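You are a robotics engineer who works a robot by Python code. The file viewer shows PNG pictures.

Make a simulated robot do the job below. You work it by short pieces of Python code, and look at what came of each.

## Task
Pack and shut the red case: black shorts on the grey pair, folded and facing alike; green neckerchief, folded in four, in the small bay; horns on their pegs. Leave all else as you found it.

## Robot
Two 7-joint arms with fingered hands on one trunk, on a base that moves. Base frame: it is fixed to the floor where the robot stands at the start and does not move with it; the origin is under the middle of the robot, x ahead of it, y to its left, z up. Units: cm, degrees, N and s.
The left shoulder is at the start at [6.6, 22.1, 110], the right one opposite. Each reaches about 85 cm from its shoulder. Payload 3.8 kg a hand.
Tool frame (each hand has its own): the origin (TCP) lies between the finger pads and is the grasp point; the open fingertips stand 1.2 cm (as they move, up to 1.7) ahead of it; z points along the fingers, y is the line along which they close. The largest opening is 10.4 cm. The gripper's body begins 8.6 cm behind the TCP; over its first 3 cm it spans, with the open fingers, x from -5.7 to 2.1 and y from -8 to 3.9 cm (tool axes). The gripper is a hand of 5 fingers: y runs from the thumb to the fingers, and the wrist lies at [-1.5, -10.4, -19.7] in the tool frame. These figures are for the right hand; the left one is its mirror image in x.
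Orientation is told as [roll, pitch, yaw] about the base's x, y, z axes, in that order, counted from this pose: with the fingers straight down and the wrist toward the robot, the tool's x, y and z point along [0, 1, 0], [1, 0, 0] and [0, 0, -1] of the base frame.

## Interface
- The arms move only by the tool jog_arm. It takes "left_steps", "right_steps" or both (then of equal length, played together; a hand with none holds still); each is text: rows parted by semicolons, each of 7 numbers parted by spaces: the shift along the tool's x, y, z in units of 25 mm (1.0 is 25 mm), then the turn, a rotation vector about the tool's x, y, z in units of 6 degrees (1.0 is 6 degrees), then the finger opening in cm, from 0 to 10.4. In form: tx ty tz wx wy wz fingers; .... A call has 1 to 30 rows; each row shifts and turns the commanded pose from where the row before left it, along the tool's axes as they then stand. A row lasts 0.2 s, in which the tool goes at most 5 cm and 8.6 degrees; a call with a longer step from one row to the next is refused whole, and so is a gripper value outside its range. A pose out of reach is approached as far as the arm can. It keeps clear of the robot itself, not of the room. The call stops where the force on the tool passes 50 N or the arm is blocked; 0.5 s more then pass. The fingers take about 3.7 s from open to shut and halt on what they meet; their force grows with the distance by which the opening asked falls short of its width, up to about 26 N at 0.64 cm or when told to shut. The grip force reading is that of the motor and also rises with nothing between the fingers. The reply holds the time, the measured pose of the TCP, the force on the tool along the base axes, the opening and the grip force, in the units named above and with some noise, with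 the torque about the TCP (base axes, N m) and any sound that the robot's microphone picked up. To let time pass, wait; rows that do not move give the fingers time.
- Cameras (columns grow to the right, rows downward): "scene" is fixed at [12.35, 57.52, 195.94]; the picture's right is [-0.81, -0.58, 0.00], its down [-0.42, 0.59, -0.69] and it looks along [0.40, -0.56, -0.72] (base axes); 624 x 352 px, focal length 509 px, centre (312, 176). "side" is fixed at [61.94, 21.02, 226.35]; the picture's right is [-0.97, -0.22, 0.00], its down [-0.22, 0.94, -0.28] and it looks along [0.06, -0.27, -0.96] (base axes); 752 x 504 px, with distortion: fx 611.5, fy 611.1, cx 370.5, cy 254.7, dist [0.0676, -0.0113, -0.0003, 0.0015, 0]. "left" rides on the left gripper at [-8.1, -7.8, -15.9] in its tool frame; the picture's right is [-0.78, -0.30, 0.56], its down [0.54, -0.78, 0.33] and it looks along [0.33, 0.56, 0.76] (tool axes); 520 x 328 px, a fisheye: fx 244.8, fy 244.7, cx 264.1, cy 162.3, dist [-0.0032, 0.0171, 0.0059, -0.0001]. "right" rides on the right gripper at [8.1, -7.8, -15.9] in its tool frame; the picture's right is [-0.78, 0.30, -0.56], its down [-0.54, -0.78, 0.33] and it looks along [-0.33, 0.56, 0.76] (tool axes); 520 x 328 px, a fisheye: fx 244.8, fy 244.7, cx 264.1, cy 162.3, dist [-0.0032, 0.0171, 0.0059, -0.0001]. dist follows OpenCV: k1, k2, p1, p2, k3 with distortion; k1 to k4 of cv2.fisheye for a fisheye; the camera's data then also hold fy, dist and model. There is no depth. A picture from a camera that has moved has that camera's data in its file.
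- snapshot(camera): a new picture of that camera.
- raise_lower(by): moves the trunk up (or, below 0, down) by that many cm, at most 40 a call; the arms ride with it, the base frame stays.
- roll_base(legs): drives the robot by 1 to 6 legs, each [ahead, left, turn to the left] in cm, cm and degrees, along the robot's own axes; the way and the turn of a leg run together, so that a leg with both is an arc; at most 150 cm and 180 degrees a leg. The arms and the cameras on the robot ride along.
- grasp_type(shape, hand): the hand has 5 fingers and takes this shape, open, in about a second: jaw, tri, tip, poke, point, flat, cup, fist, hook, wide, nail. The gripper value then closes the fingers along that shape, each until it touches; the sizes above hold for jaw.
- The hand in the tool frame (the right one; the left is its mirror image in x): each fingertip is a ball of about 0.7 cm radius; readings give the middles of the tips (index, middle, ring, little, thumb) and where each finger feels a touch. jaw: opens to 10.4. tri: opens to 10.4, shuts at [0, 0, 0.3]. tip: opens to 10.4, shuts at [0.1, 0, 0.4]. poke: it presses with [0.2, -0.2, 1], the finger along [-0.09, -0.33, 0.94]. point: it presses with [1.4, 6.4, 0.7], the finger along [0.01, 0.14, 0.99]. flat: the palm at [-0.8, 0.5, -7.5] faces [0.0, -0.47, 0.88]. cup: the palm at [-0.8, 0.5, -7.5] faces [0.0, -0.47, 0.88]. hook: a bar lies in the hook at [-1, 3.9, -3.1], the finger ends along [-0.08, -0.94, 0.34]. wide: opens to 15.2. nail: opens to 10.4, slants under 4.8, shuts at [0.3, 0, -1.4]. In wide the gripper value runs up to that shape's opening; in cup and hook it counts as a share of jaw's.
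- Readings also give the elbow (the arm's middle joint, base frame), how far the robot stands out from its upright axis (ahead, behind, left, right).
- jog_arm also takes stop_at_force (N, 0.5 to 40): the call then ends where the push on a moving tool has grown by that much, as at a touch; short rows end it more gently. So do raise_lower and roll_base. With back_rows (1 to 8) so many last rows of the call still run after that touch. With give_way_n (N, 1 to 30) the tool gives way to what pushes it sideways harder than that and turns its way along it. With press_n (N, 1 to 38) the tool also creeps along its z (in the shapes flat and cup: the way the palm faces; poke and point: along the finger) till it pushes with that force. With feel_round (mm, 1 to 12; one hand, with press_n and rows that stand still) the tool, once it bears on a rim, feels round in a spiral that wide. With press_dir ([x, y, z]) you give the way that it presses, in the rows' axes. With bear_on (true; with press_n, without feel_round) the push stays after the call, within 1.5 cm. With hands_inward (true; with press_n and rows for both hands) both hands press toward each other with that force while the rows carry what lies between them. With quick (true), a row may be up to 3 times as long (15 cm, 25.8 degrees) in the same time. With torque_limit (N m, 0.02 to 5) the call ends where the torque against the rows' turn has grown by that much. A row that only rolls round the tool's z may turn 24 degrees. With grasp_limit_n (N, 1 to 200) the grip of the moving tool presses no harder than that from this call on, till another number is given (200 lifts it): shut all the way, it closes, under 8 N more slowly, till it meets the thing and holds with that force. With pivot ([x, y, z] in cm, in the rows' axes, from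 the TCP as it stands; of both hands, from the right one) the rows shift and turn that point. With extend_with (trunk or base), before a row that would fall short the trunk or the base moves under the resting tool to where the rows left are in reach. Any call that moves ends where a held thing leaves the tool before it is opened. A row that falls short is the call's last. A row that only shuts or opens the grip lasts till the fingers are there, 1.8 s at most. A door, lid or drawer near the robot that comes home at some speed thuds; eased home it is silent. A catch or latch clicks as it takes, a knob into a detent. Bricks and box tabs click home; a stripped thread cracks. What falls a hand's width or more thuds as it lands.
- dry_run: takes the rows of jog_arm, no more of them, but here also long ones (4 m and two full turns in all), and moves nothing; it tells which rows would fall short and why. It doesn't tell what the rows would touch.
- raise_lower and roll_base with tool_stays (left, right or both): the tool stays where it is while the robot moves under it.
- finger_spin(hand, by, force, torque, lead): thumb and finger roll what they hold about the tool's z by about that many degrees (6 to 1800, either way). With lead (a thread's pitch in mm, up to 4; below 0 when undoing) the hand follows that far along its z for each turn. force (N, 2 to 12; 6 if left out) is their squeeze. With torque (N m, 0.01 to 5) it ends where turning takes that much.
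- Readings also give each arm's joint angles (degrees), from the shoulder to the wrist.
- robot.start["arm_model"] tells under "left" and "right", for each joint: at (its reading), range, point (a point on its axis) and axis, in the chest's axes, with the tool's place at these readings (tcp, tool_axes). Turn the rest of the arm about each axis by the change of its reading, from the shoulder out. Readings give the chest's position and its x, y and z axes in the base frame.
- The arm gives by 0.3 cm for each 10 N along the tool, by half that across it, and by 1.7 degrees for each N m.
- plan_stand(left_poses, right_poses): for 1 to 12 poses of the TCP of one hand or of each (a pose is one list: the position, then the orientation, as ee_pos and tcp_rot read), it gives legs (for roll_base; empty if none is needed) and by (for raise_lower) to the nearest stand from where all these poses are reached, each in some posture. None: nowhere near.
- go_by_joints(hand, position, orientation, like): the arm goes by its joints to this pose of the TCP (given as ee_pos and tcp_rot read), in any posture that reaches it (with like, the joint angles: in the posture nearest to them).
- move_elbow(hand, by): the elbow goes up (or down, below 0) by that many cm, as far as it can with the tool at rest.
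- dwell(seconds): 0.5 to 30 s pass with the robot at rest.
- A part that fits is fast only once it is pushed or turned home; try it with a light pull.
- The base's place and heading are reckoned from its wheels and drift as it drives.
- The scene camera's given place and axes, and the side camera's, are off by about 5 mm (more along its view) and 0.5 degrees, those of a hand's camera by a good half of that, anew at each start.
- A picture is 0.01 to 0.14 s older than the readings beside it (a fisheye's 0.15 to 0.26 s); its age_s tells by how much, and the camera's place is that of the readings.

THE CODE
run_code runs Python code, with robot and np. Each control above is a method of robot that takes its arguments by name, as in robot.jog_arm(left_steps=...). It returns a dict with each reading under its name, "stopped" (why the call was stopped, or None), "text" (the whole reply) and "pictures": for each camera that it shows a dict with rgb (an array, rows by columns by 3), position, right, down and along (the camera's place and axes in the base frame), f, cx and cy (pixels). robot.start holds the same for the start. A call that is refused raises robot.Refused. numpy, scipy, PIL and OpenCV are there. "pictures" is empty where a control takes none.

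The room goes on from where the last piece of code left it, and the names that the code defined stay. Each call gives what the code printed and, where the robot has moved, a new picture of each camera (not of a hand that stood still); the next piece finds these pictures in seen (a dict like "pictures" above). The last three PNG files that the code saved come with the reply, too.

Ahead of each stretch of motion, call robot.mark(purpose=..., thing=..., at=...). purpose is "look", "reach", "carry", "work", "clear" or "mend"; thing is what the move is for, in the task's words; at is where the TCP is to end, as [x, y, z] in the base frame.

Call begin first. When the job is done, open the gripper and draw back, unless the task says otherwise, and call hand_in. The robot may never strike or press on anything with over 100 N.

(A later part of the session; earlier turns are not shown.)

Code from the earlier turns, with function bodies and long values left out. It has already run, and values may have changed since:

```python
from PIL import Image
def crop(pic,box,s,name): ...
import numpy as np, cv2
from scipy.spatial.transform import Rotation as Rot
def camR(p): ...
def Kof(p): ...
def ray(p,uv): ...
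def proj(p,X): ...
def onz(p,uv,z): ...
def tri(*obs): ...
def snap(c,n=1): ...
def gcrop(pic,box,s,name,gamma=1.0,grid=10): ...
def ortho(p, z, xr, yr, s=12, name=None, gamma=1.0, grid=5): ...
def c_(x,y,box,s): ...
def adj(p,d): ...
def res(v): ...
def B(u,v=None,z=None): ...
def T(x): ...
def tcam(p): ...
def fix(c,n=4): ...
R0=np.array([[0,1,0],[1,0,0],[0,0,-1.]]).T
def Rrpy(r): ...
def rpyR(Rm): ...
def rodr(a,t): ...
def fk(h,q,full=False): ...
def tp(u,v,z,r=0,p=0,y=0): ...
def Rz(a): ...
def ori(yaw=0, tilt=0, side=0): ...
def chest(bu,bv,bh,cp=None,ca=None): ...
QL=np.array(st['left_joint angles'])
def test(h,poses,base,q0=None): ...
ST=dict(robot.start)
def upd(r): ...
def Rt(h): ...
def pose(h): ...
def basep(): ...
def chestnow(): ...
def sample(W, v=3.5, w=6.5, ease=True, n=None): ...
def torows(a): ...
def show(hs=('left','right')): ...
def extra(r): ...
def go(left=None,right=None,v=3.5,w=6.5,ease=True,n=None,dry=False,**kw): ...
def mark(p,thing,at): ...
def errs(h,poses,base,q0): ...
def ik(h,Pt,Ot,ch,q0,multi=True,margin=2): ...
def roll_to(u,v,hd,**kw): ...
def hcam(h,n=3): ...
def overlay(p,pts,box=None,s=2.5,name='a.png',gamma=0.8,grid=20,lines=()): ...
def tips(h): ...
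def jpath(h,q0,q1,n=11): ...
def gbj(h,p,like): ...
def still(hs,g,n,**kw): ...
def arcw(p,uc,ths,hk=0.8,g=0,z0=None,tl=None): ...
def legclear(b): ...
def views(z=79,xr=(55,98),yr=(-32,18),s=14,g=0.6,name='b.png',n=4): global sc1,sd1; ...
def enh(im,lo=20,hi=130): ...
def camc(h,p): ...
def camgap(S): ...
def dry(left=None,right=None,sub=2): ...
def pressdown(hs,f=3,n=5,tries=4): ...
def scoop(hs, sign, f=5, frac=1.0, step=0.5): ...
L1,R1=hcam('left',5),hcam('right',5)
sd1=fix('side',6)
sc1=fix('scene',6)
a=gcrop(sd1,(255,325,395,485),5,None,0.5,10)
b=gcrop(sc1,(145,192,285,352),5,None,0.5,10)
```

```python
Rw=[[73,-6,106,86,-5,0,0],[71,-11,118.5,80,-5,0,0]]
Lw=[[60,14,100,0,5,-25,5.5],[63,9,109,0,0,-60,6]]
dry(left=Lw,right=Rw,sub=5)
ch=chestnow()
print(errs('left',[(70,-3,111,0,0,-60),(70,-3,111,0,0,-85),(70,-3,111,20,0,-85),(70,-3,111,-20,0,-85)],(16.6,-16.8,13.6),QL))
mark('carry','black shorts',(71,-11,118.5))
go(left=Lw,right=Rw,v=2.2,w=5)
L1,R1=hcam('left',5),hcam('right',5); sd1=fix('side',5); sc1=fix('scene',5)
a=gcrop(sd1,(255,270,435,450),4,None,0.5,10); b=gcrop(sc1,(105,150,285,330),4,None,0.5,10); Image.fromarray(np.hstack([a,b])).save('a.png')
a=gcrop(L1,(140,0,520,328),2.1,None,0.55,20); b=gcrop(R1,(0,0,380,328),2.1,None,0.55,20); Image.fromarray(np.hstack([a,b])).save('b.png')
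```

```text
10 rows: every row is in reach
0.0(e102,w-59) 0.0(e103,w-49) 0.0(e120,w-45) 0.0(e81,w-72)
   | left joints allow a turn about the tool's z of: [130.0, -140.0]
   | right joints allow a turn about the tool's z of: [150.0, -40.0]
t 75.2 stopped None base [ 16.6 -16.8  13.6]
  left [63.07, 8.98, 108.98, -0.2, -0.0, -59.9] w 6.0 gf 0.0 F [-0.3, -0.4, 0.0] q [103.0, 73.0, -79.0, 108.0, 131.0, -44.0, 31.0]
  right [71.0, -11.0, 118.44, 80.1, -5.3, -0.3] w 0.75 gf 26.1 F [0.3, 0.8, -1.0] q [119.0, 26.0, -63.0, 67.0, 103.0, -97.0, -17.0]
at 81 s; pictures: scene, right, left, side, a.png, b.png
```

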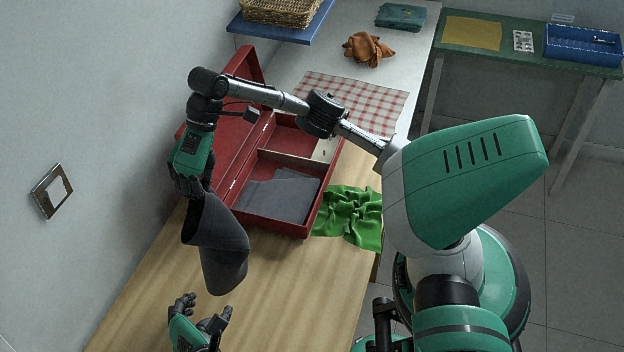

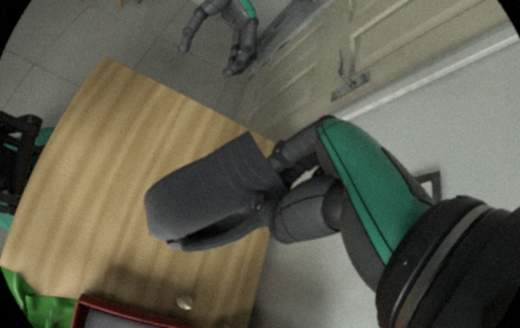

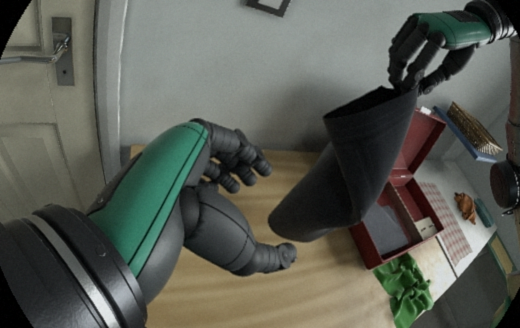

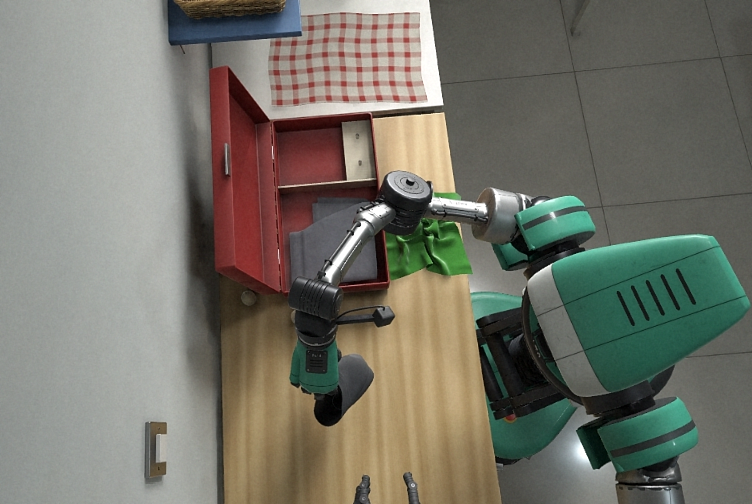

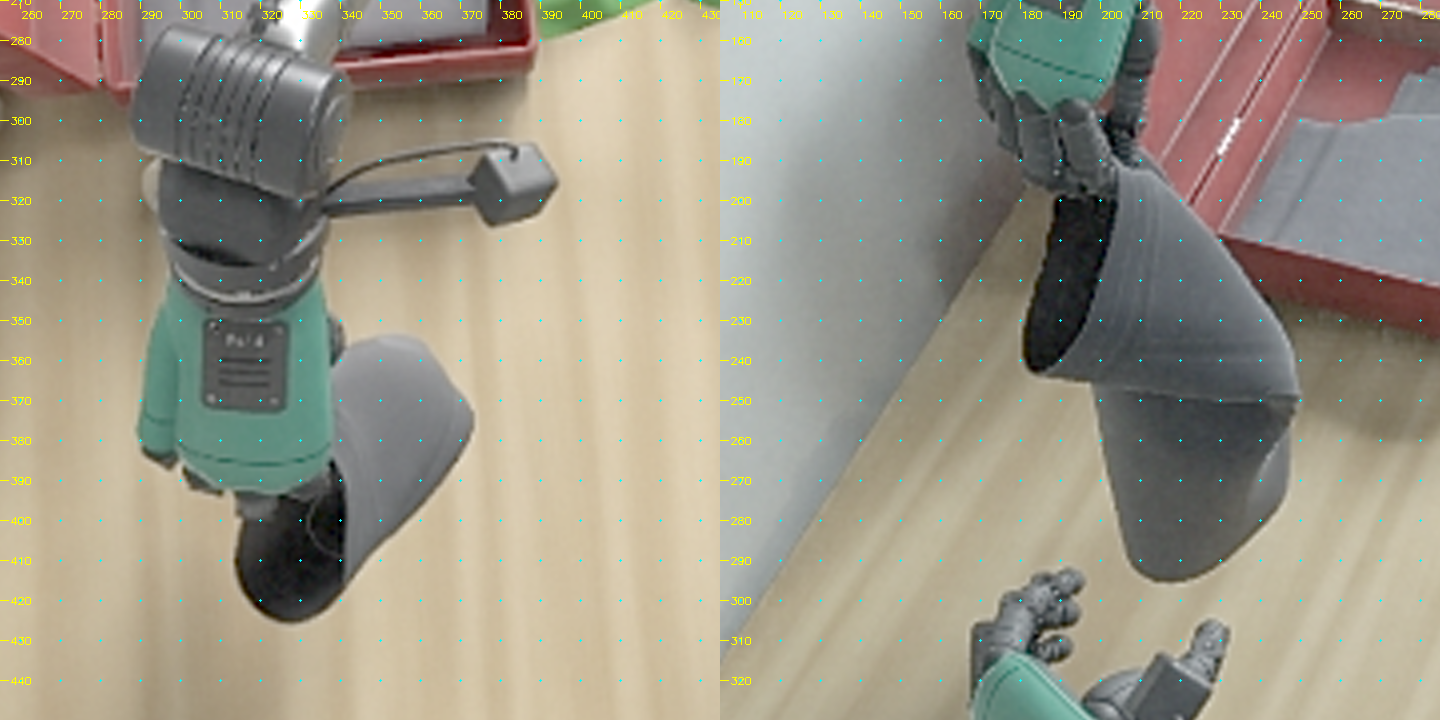

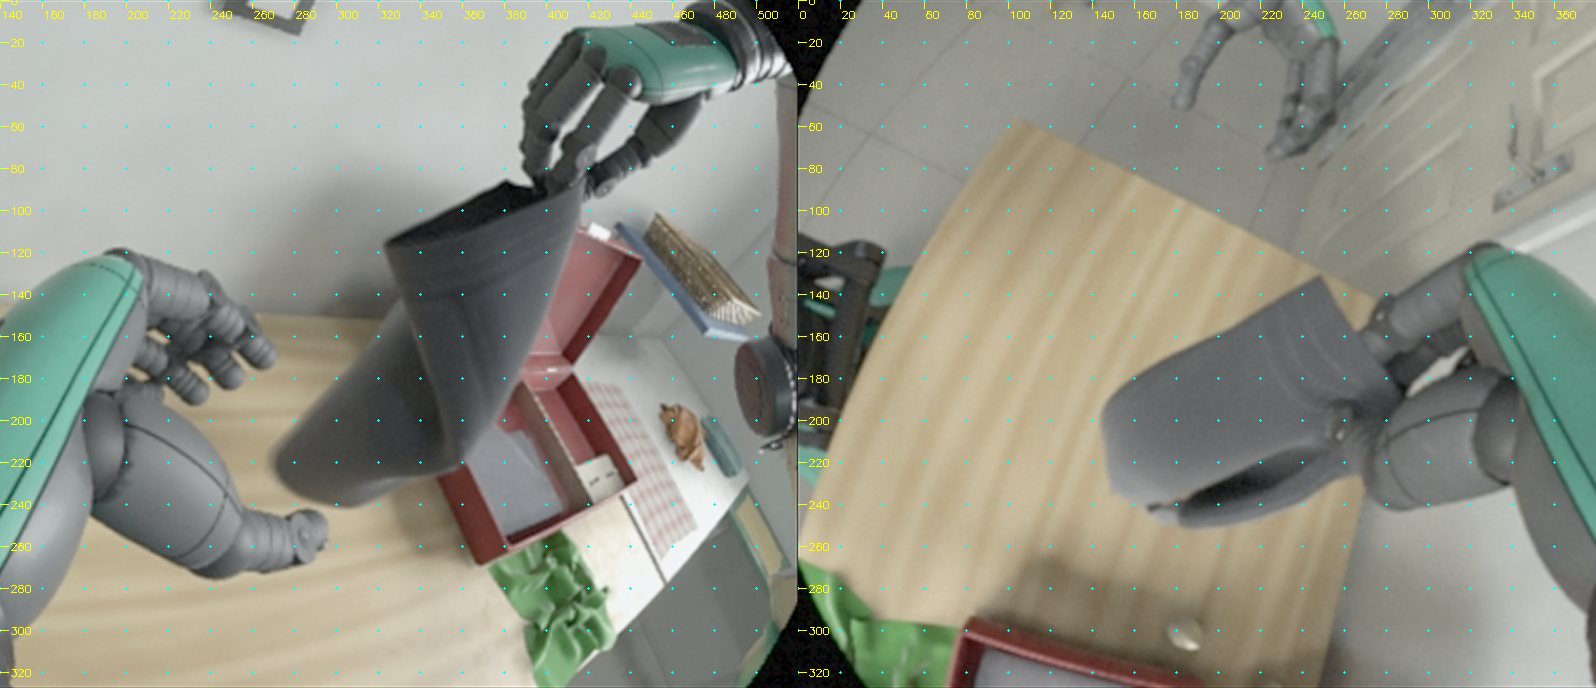

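```python
print('corner',tri((L1,(324,116.5)),(R1,(249.5,131.5)),(sc1,(184,243))),tri((sc1,(183.5,243)),(sd1,(329,425.5))),tri((L1,(324,116.5)),(R1,(249.5,131.5))))
print('crotch',tri((L1,(357,220)),(sc1,(249,250)),(sd1,(373,377))))
print('hem fold',tri((L1,(268,220)),(sc1,(216,295))))
print('R tips',tips('right').round(1))
print('L tips',tips('left').round(1))
for z in (111,113,115,117): print(z,onz(sd1,(313.8,408),z).round(1),onz(sd1,(341.5,405),z).round(1),onz(sc1,(181,234),z).round(1),onz(sc1,(202,220),z).round(1))
overlay(L1,list(tips('right'))+list(tips('left')),(230,20,470,260),4.5,'a.png',0.5,10);
```

```text
corner (array([ 71.84,  -0.66, 111.96]), [0.37, 0.86, 0.69]) (array([ 72.34,  -1.25, 112.01]), [0.36, 0.36]) (array([ 71.53,  -0.42, 111.73]), [0.54, 0.54])
crotch (array([ 63.16, -10.12, 101.33]), [0.07, 0.14, 0.08])
hem fold (array([70.26, -3.27, 89.36]), [0.44, 0.44])
R tips [[ 70.5  -9.5 117.8]
 [ 72.3 -10.  118. ]
 [ 73.8 -10.8 118.4]
 [ 75.4 -10.7 119.6]
 [ 70.9 -10.8 118.7]]
L tips [[ 66.7   8.3 109.3]
 [ 66.8   9.2 107.8]
 [ 66.8  10.3 106.5]
 [ 67.   12.1 105.9]
 [ 59.2   8.8 108.8]]
111 [ 74.6  -4.8 111. ] [ 69.6  -4.8 111. ] [ 74.7  -3.6 111. ] [ 72.2  -8.3 111. ]
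113 [ 74.5  -4.7 113. ] [ 69.5  -4.7 113. ] [ 73.7  -2.3 113. ] [ 71.2  -6.9 113. ]
115 [ 74.3  -4.6 115. ] [ 69.4  -4.7 115. ] [ 72.6  -1.  115. ] [ 70.2  -5.5 115. ]
117 [ 74.2  -4.5 117. ] [ 69.4  -4.6 117. ] [ 71.5   0.2 117. ] [ 69.2  -4.1 117. ]
at 81 s; pictures: a.png
```

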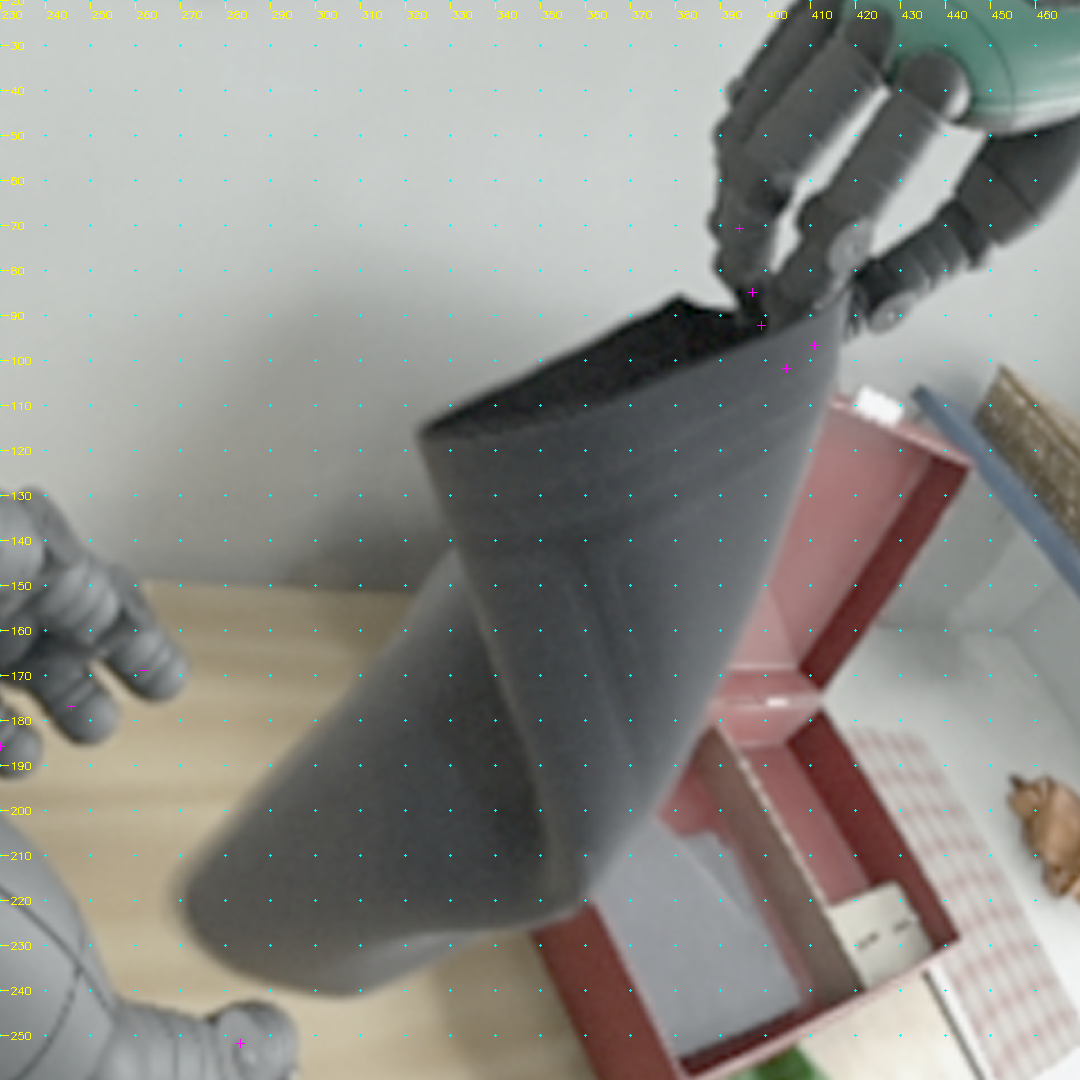

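```python
def angs(Rm):
    y,p,r=Rot.from_matrix(Rm@R0.T).as_euler('ZYX',degrees=True); return [y,-p,r]
d=np.array([-0.53,-0.56,-0.64]); w_=np.array([0,-0.8,0.6]); n_=np.cross(d,w_); n_/=np.linalg.norm(n_)
zl=np.cos(np.radians(48))*d+np.sin(np.radians(48))*w_; zl/=np.linalg.norm(zl); yl=-n_; xl=np.cross(yl,zl)
RL=np.stack([xl,yl,zl],1); aL=angs(RL); print(np.round(aL))
aL=[-17,-18,-84]; zl=ori(*aL)[:,2]
Pg=np.array([70.7,-4.0,111.7])
Lw=[list(Pg-8*zl+[-1.5,0,-0.5])+[-12,-12,-78,8],list(Pg-4*zl)+aL+[8],list(Pg)+aL+[8]]
dry(left=Lw)
mark('reach','black shorts',Pg)
go(left=Lw,v=2,w=5)
L1,R1=hcam('left',4),hcam('right',4); sd1=fix('side',4); sc1=fix('scene',4)
a=gcrop(sd1,(275,340,395,460),5.5,None,0.5,10); b=gcrop(sc1,(145,170,265,290),5.5,None,0.5,10); Image.fromarray(np.hstack([a,b])).save('a.png')
a=gcrop(L1,(160,60,420,320),2.7,None,0.55,20); b=gcrop(R1,(100,20,360,280),2.7,None,0.55,20); Image.fromarray(np.hstack([a,b])).save('b.png')
```

```text
[-21. -25. -91.]
6 rows: every row is in reach
   | left joints allow a turn about the tool's z of: [100.0, -80.0]
t 83.5 stopped None base [ 16.6 -16.8  13.6]
  left [70.63, -4.04, 111.65, -17.1, -18.1, -84.2] w 8.22 gf 0.0 F [-0.1, -0.6, -0.1] q [94.0, 39.0, -70.0, 80.0, 141.0, -55.0, 42.0]
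at 84 s; pictures: scene, left, side, a.png, b.png
```

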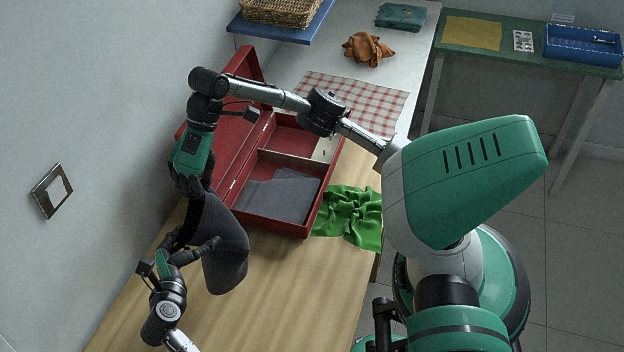

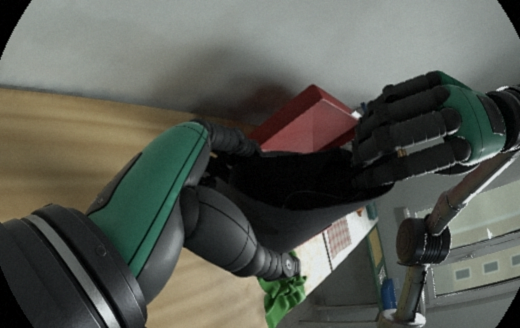

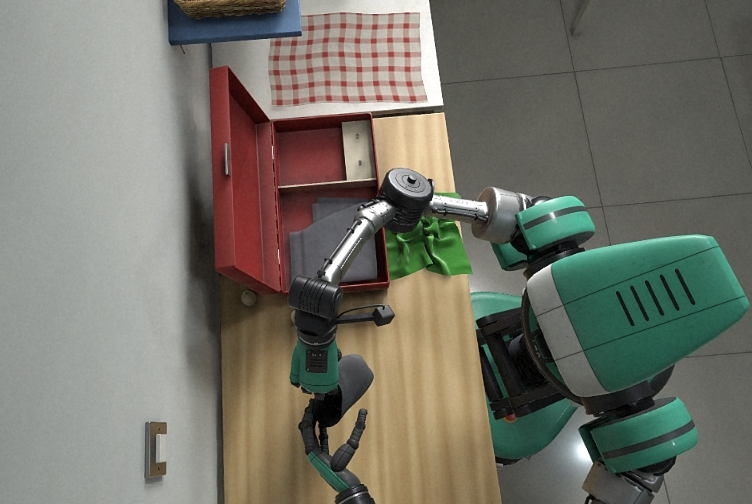

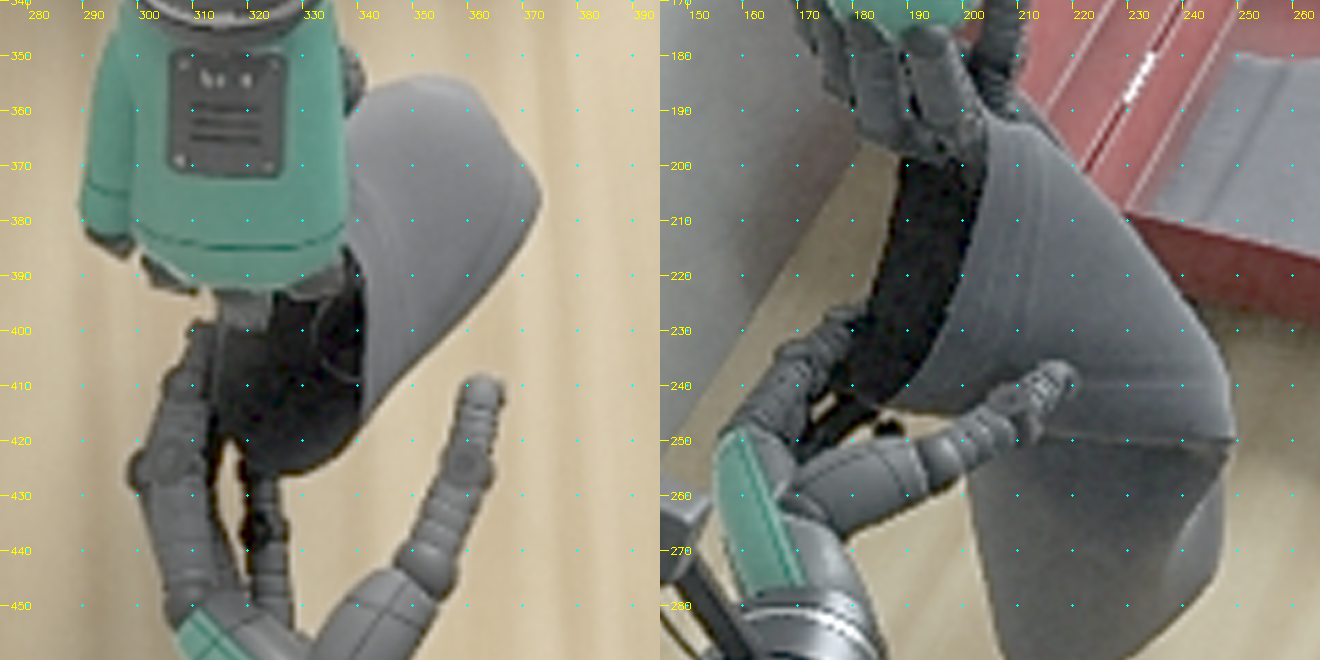

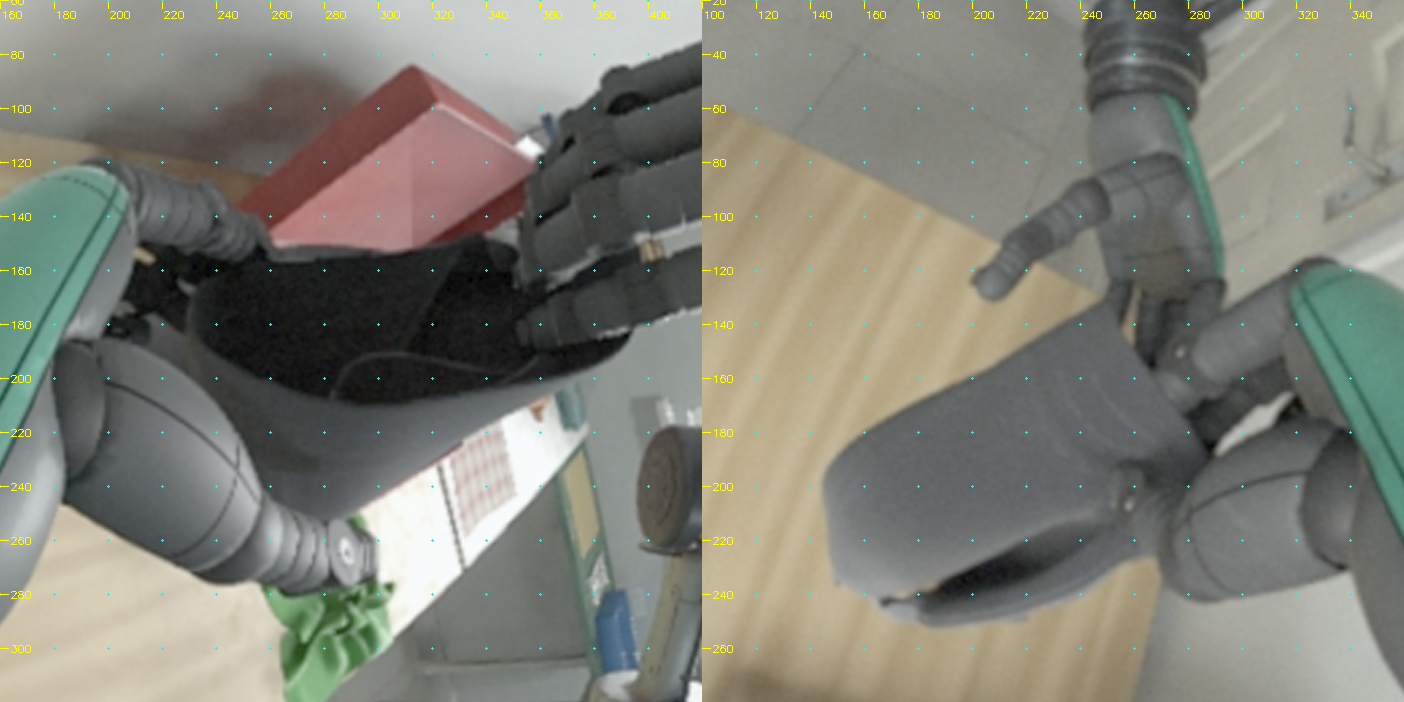

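```python
mark('work','black shorts',Pg)
pl=pose('left'); Rm=ori(*pl[3:]); p2=pl[:3]+0.8*Rm[:,1]+0.6*Rm[:,2]
go(left=[list(p2)+list(pl[3:])+[0]],n=14,ease=False)
r=still(('left',),0,2); print(ST['left_fingertips'])
def looks(sb=(275,340,395,460),cb=(145,170,265,290),lb=(160,60,420,320),rb=(100,20,360,280),g=0.5,n=4):
    global L1,R1,sd1,sc1
    L1,R1=hcam('left',n),hcam('right',n); sd1=fix('side',n); sc1=fix('scene',n)
    def two(p,b,q,c,name,gr):
        a=gcrop(p,b,700/(b[3]-b[1]),None,g,gr); e=gcrop(q,c,700/(c[3]-c[1]),None,g,gr); m=min(len(a),len(e)); Image.fromarray(np.hstack([a[:m],e[:m]])).save(name)
    two(sd1,sb,sc1,cb,'a.png',10); two(L1,lb,R1,rb,'b.png',20)
looks()
```

```text
| left joints allow a turn about the tool's z of: [100.0, -80.0]
t 88.9 stopped None base [ 16.6 -16.8  13.6]
  left [71.24, -4.7, 111.36, -17.1, -18.1, -84.2] w 0.84 gf 26.4 F [-0.2, -0.5, -0.1] q [94.0, 37.0, -70.0, 79.0, 140.0, -55.0, 41.0]
   | left joints allow a turn about the tool's z of: [100.0, -80.0]
t 90.1 stopped None base [ 16.6 -16.8  13.6]
  left [71.24, -4.69, 111.36, -17.1, -18.1, -84.2] w 0.48 gf 26.5 F [-0.1, -0.5, -0.1] q [94.0, 37.0, -70.0, 79.0, 140.0, -55.0, 41.0]
[[-0.95, 1.27, 0.37], [1.08, 0.71, 0.35], [2.72, 0.46, 0.02], [4.17, 0.79, -1.17], [-0.24, 0.1, -0.09]]
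at 90 s; pictures: scene, left, side, a.png, b.png
```

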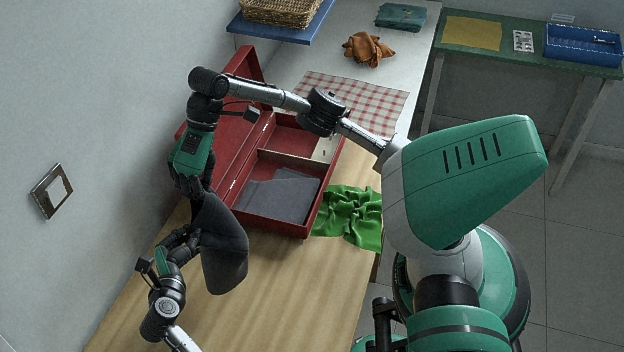

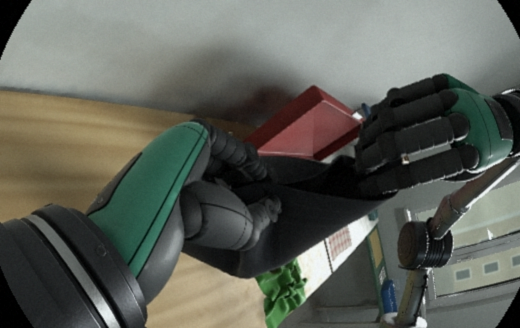

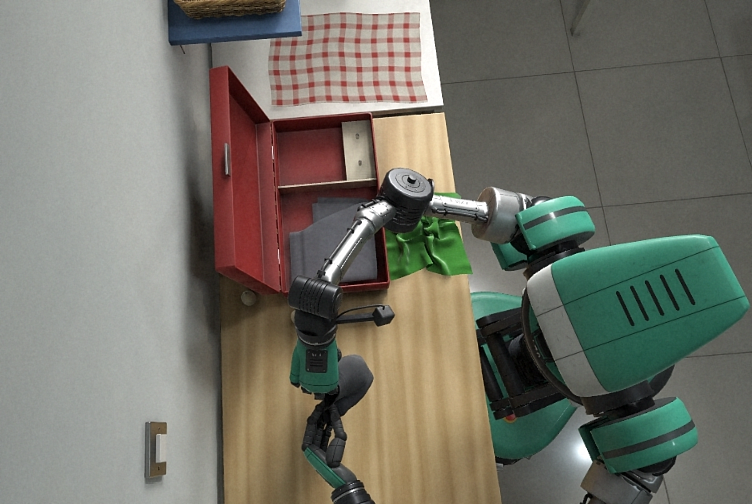

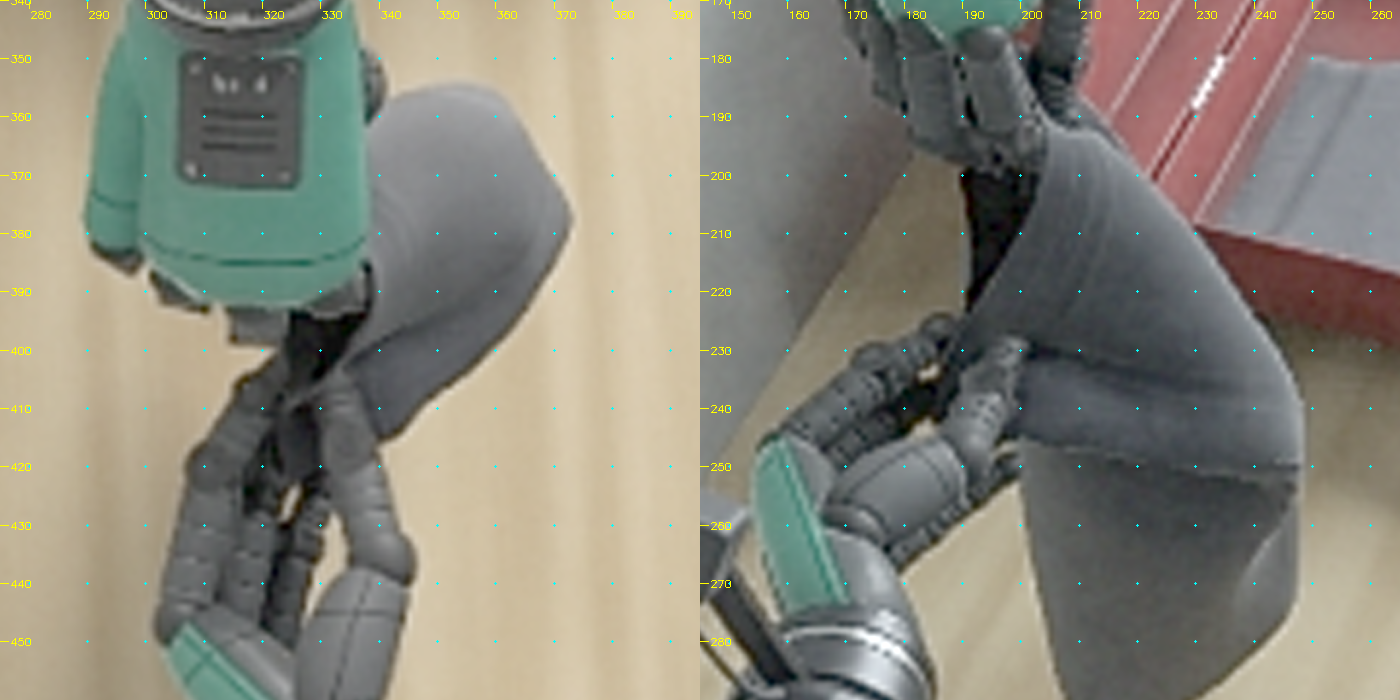

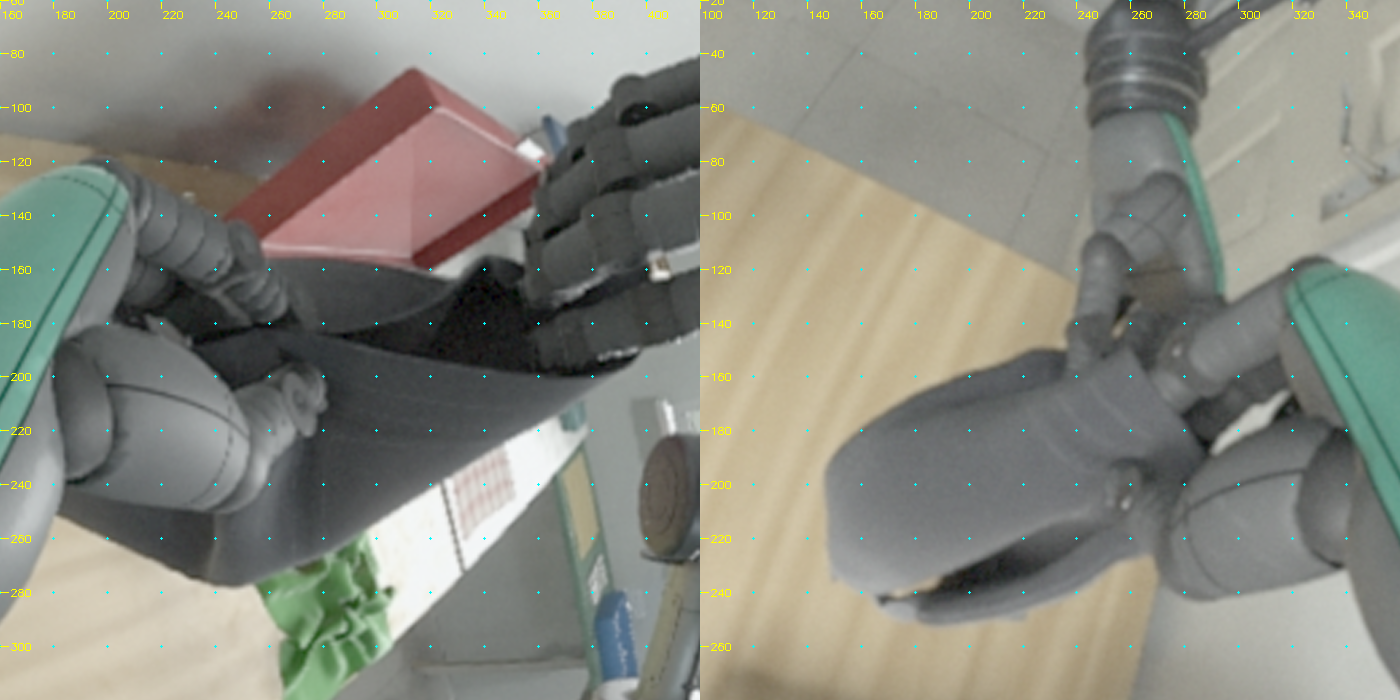

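```python
def caps(h,p):
    s=1 if h=='right' else -1; Rm=ori(*p[3:6]); g=(p[6] if len(p)>6 else 0)/2
    C_=[('cam',(8.5,-8.5,-16.9),(8.5,-8.5,-16.9),2.0),('brk',(0.5,-7.5,-15),(8,-8,-16.5),0.8),('knu',(0.3,2.5,-7.5),(-4,2.5,-7.5),1.8),('palm',(-1.5,0.5,-8),(-1.5,-4,-12.5),3.8),('flg',(-1.5,-5,-13.5),(-1.5,-7,-16),3.6),('wr',(-1.5,-10.4,-19.7),(-1.5,-10.4,-19.7),5.2),
        ('idx',(0.6,0.7+g,0.4),(0.9,3+g*.5,-5),0.9),('rng',(-2.8,0.7+g,0),(-2.8,3+g*.5,-5),0.9),('lit',(-4.3,1+g,-1.2),(-4.6,3+g*.5,-5.5),0.9),('th',(0,-0.8-g,0.3),(0.3,-3.5-g*.5,-4.5),1.0),('thb',(0.3,-3.5-g*.5,-4.5),(0,-4.5,-9),1.8)]
    return [(n,np.array(p[:3])+np.linspace(np.array(a)*[s,1,1],np.array(b)*[s,1,1],6)@Rm.T,r) for n,a,b,r in C_]
def handgap(pl,pr):
    best=(99,)
    for n,A,r in caps('left',pl):
        for m,Bb,q in caps('right',pr):
            dd=np.linalg.norm(A[:,None]-Bb[None],axis=2).min()-r-q
            if dd<best[0]: best=(round(float(dd),1),n,m)
    return best
def pathgap(S): return min(handgap(a,b) for a,b in zip(S['left'],S['right']))
Lw=[[71,-3.6,114.8,-8,-8,-66,0],[70.5,-3.0,119.0,0,0,-42,0]]
Rw=[[71,-11.6,118.3,42,-2,5,0],[70.5,-12.0,118,8,0,8,0]]
S=dry(left=Lw,right=Rw,sub=6); print(pathgap(S),[round(float(np.linalg.norm(a[:3]-b[:3])),1) for a,b in zip(S['left'],S['right'])])
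print([handgap(a,b) for a,b in zip(S['left'],S['right'])])
```

```text
12 rows: every row is in reach
(5.1, 'idx', 'idx') [9.5, 9.3, 9.2, 9.0, 8.9, 8.8, 8.7, 8.7, 8.7, 8.7, 8.8, 8.9, 9.1]
[(6.3, 'idx', 'idx'), (6.0, 'idx', 'idx'), (5.8, 'idx', 'idx'), (5.6, 'idx', 'idx'), (5.4, 'idx', 'idx'), (5.3, 'idx', 'idx'), (5.2, 'idx', 'idx'), (5.1, 'idx', 'idx'), (5.2, 'idx', 'idx'), (5.2, 'idx', 'idx'), (5.4, 'idx', 'idx'), (5.6, 'idx', 'idx'), (5.3, 'cam', 'cam')]
at 90 s; pictures: scene, side
```

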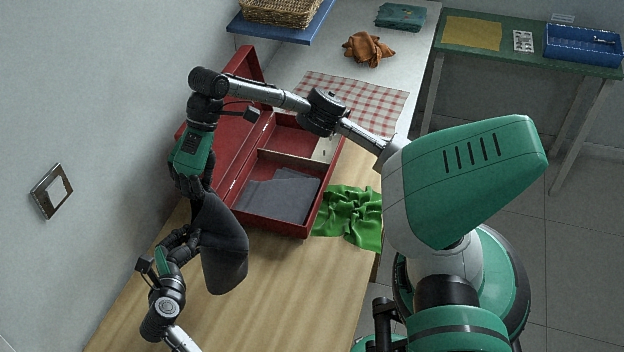

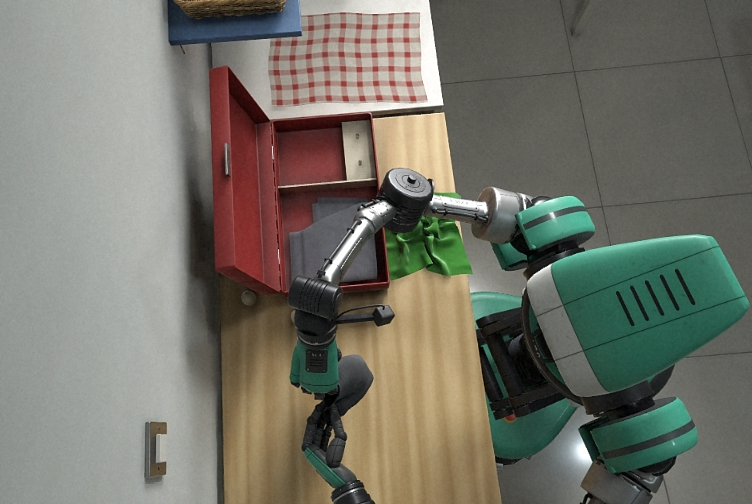

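```python
mark('carry','black shorts',(70.5,-12,118))
go(left=Lw,right=Rw,v=2,w=6)
looks((275,290,435,450),(135,150,295,310),(160,40,520,328),(0,40,360,328))
```

```text
| left joints allow a turn about the tool's z of: [110.0, -90.0]
   | right joints allow a turn about the tool's z of: [90.0, -130.0]
t 94.0 stopped None base [ 16.6 -16.8  13.6]
  left [70.49, -3.18, 119.02, 0.2, 0.2, -41.9] w 0.33 gf 25.9 F [0.1, -0.7, -0.9] q [123.0, 39.0, -82.0, 89.0, 108.0, -58.0, 55.0]
  right [70.54, -12.0, 118.07, 8.1, -0.0, 7.5] w 0.45 gf 25.9 F [0.2, 1.0, -0.2] q [127.0, 35.0, -75.0, 92.0, 82.0, -96.0, 64.0]
at 96 s; pictures: scene, right, left, side, a.png, b.png
```

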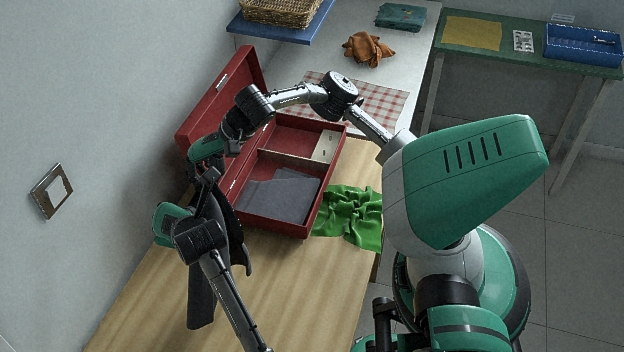

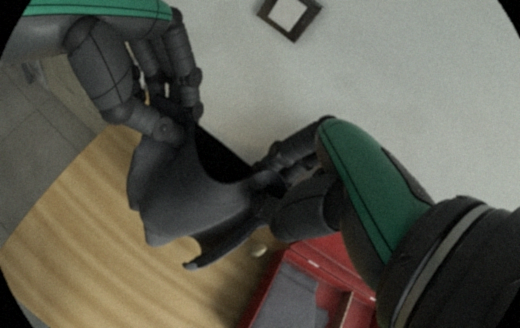

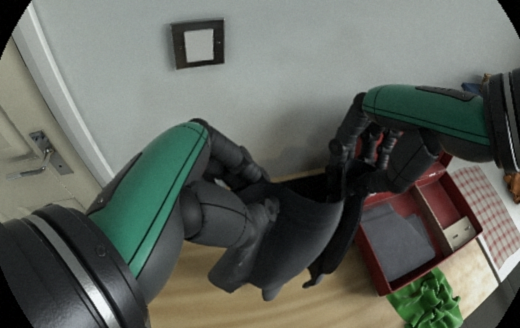

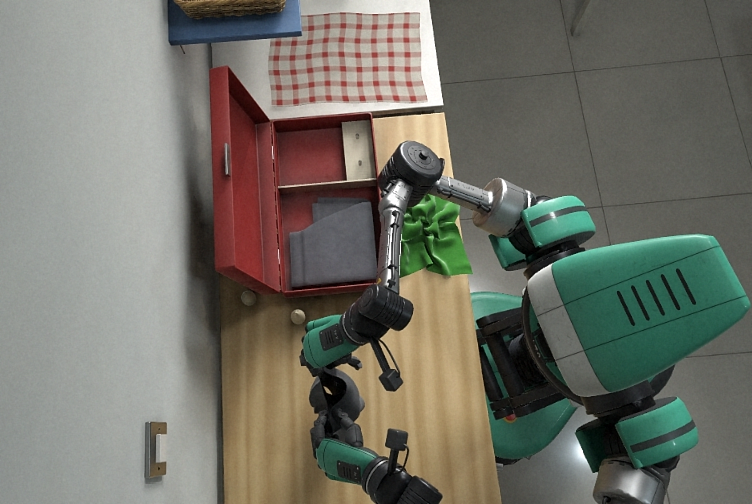

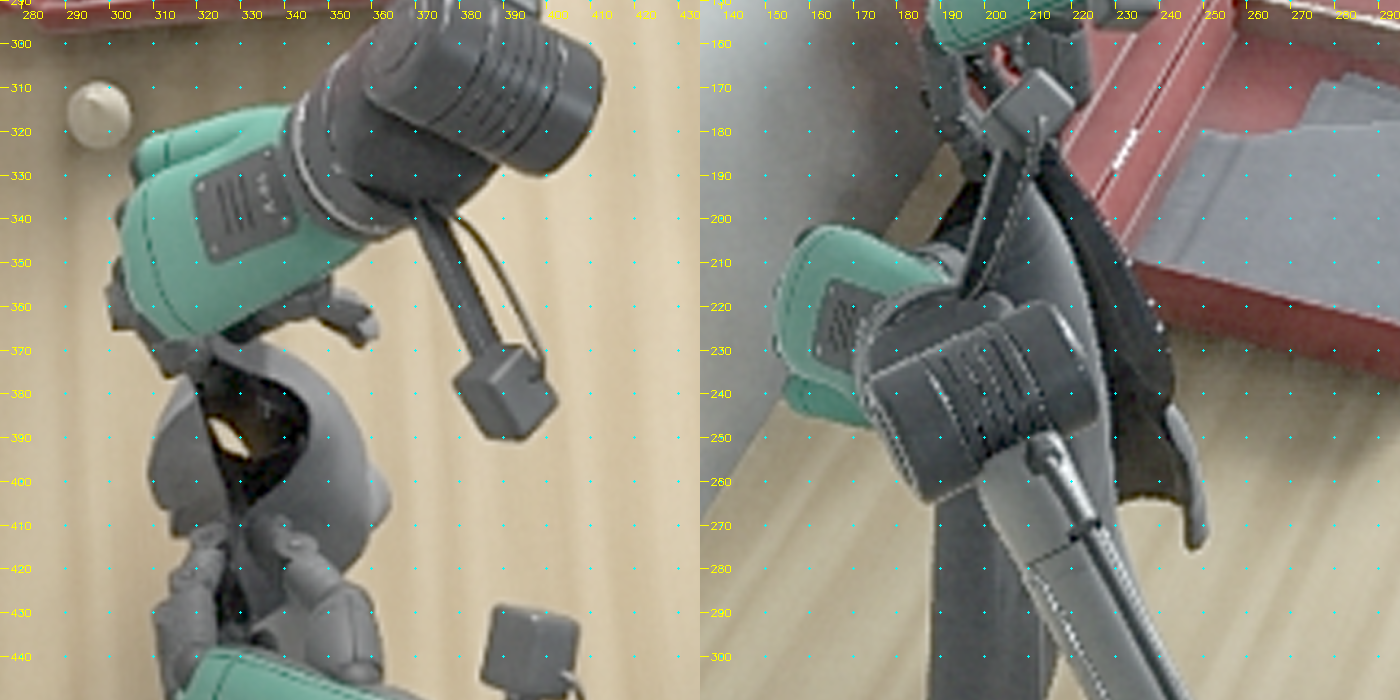

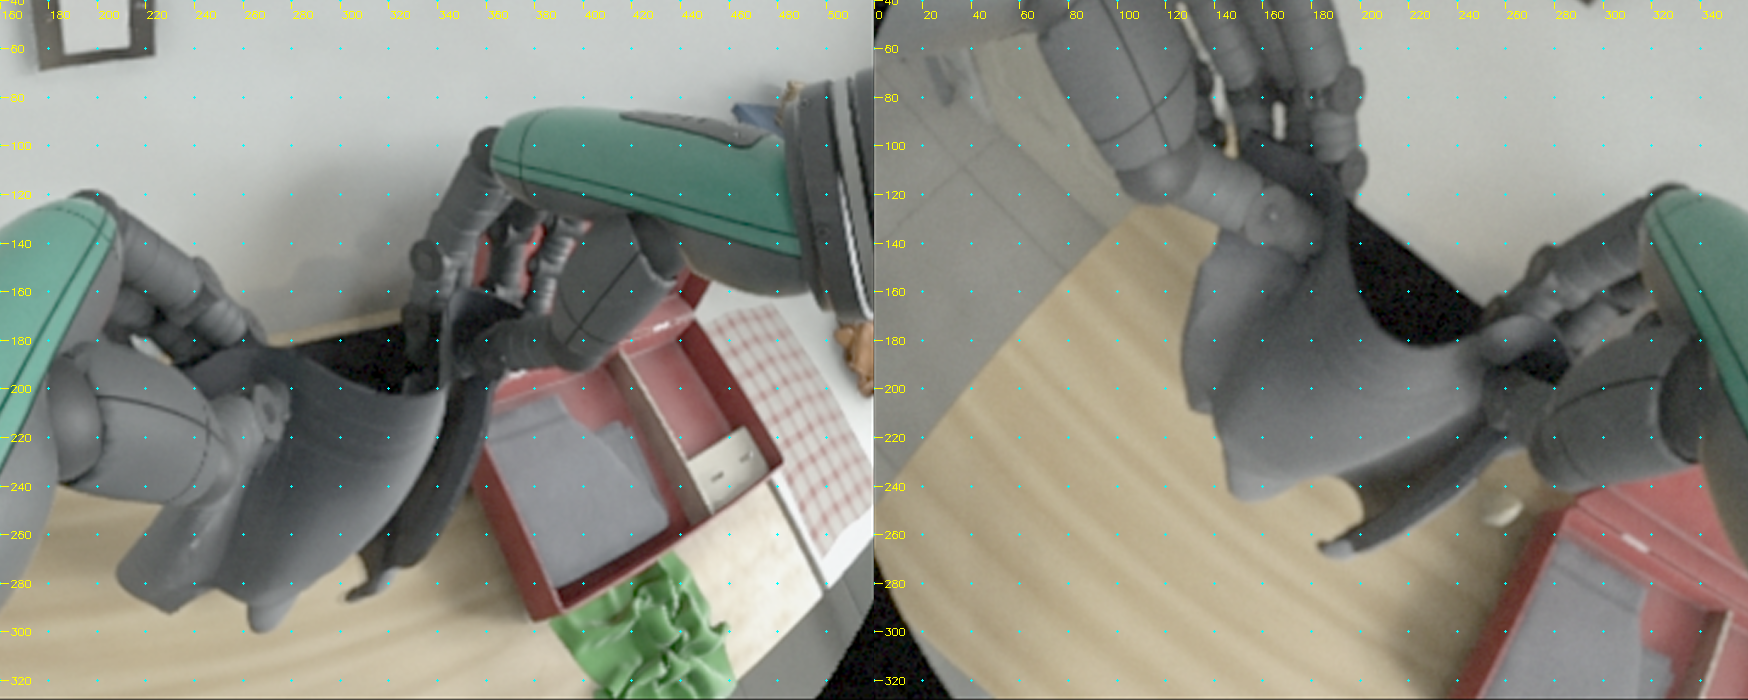

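```python
print('flange hem tip',tri((sc1,(248.5,275)),(sd1,(356,368)),(R1,(183,265.5)),(L1,(303,286))))
print('flange hip',tri((sc1,(242,243)),(sd1,(358,365)),(R1,(193,267)),(L1,(319,275))))
print('left hem',tri((sc1,(189,328)),(L1,(208,278))))
ch=chestnow()
for tl in (-20,-30,-40):
    S=dry(left=[[70.5,-3.2,117.5,0,-10,-34,0]],right=[[70.5,-12.2,115.3,20,tl,10,0]],sub=6); print(tl,pathgap(S))
gcrop(sc1,(150,150,280,340),5,'a.png',0.45,10)
```

```text
flange hem tip (array([ 66.34, -13.66,  84.61]), [0.2, 0.3, 0.52, 0.41])
flange hip (array([ 65.93, -12.79,  99.35]), [0.11, 0.15, 0.18, 0.09])
left hem (array([73.13,  4.62, 86.12]), [0.34, 0.34])
6 rows: every row is in reach
-20 (3.4, 'cam', 'cam')
6 rows: every row is in reach
-30 (3.8, 'cam', 'cam')
6 rows: every row is in reach
-40 (4.3, 'cam', 'cam')
at 96 s; pictures: scene, side, a.png
```

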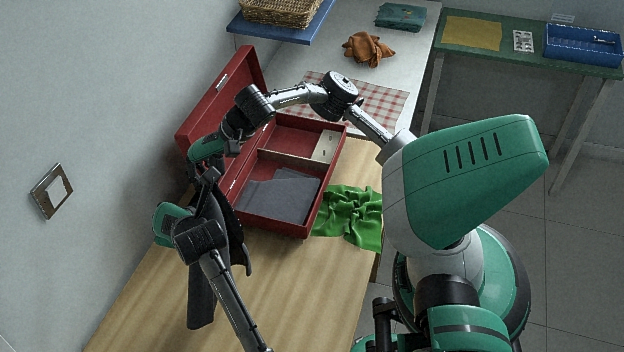

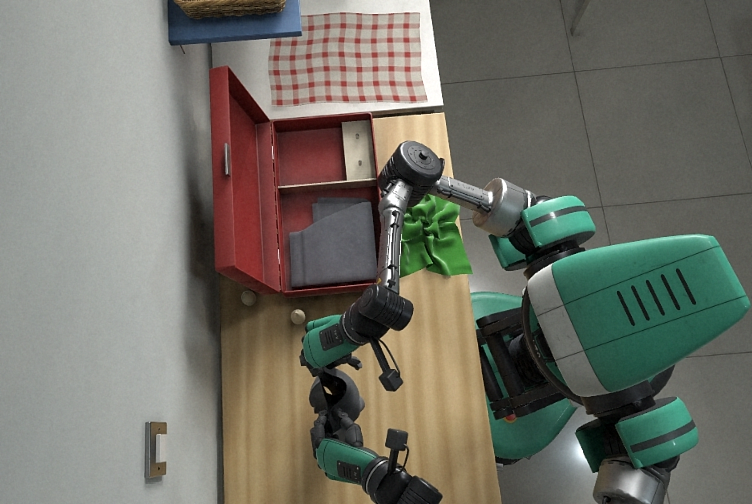

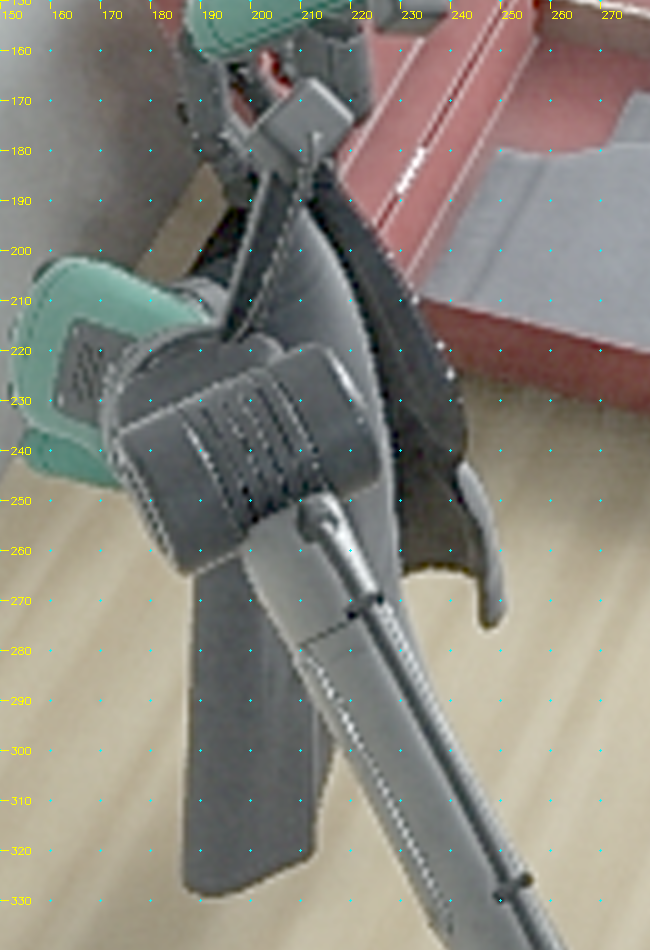

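```python
mark('work','black shorts',(70.5,-12.3,115))
go(left=[[70.5,-3.2,117.5,0,-10,-34,0]],right=[[70.5,-12.3,115.0,20,-40,10,0]],v=2,w=6)
looks((275,290,435,450),(135,150,295,345),(160,40,520,328),(0,40,360,328))
```

```text
| left joints allow a turn about the tool's z of: [100.0, -70.0]
   | right joints allow a turn about the tool's z of: [30.0, -70.0]
t 97.9 stopped None base [ 16.6 -16.8  13.6]
  left [70.46, -3.13, 117.5, -0.1, -10.1, -34.2] w 0.33 gf 26.2 F [0.3, -0.5, -1.1] q [126.0, 31.0, -84.0, 78.0, 112.0, -72.0, 52.0]
  right [70.53, -12.26, 114.93, 20.0, -39.7, 10.4] w 0.45 gf 25.9 F [-0.5, 0.7, -0.2] q [126.0, 16.0, -83.0, 47.0, 108.0, -114.0, 38.0]
at 101 s; pictures: scene, right, left, side, a.png, b.png
```

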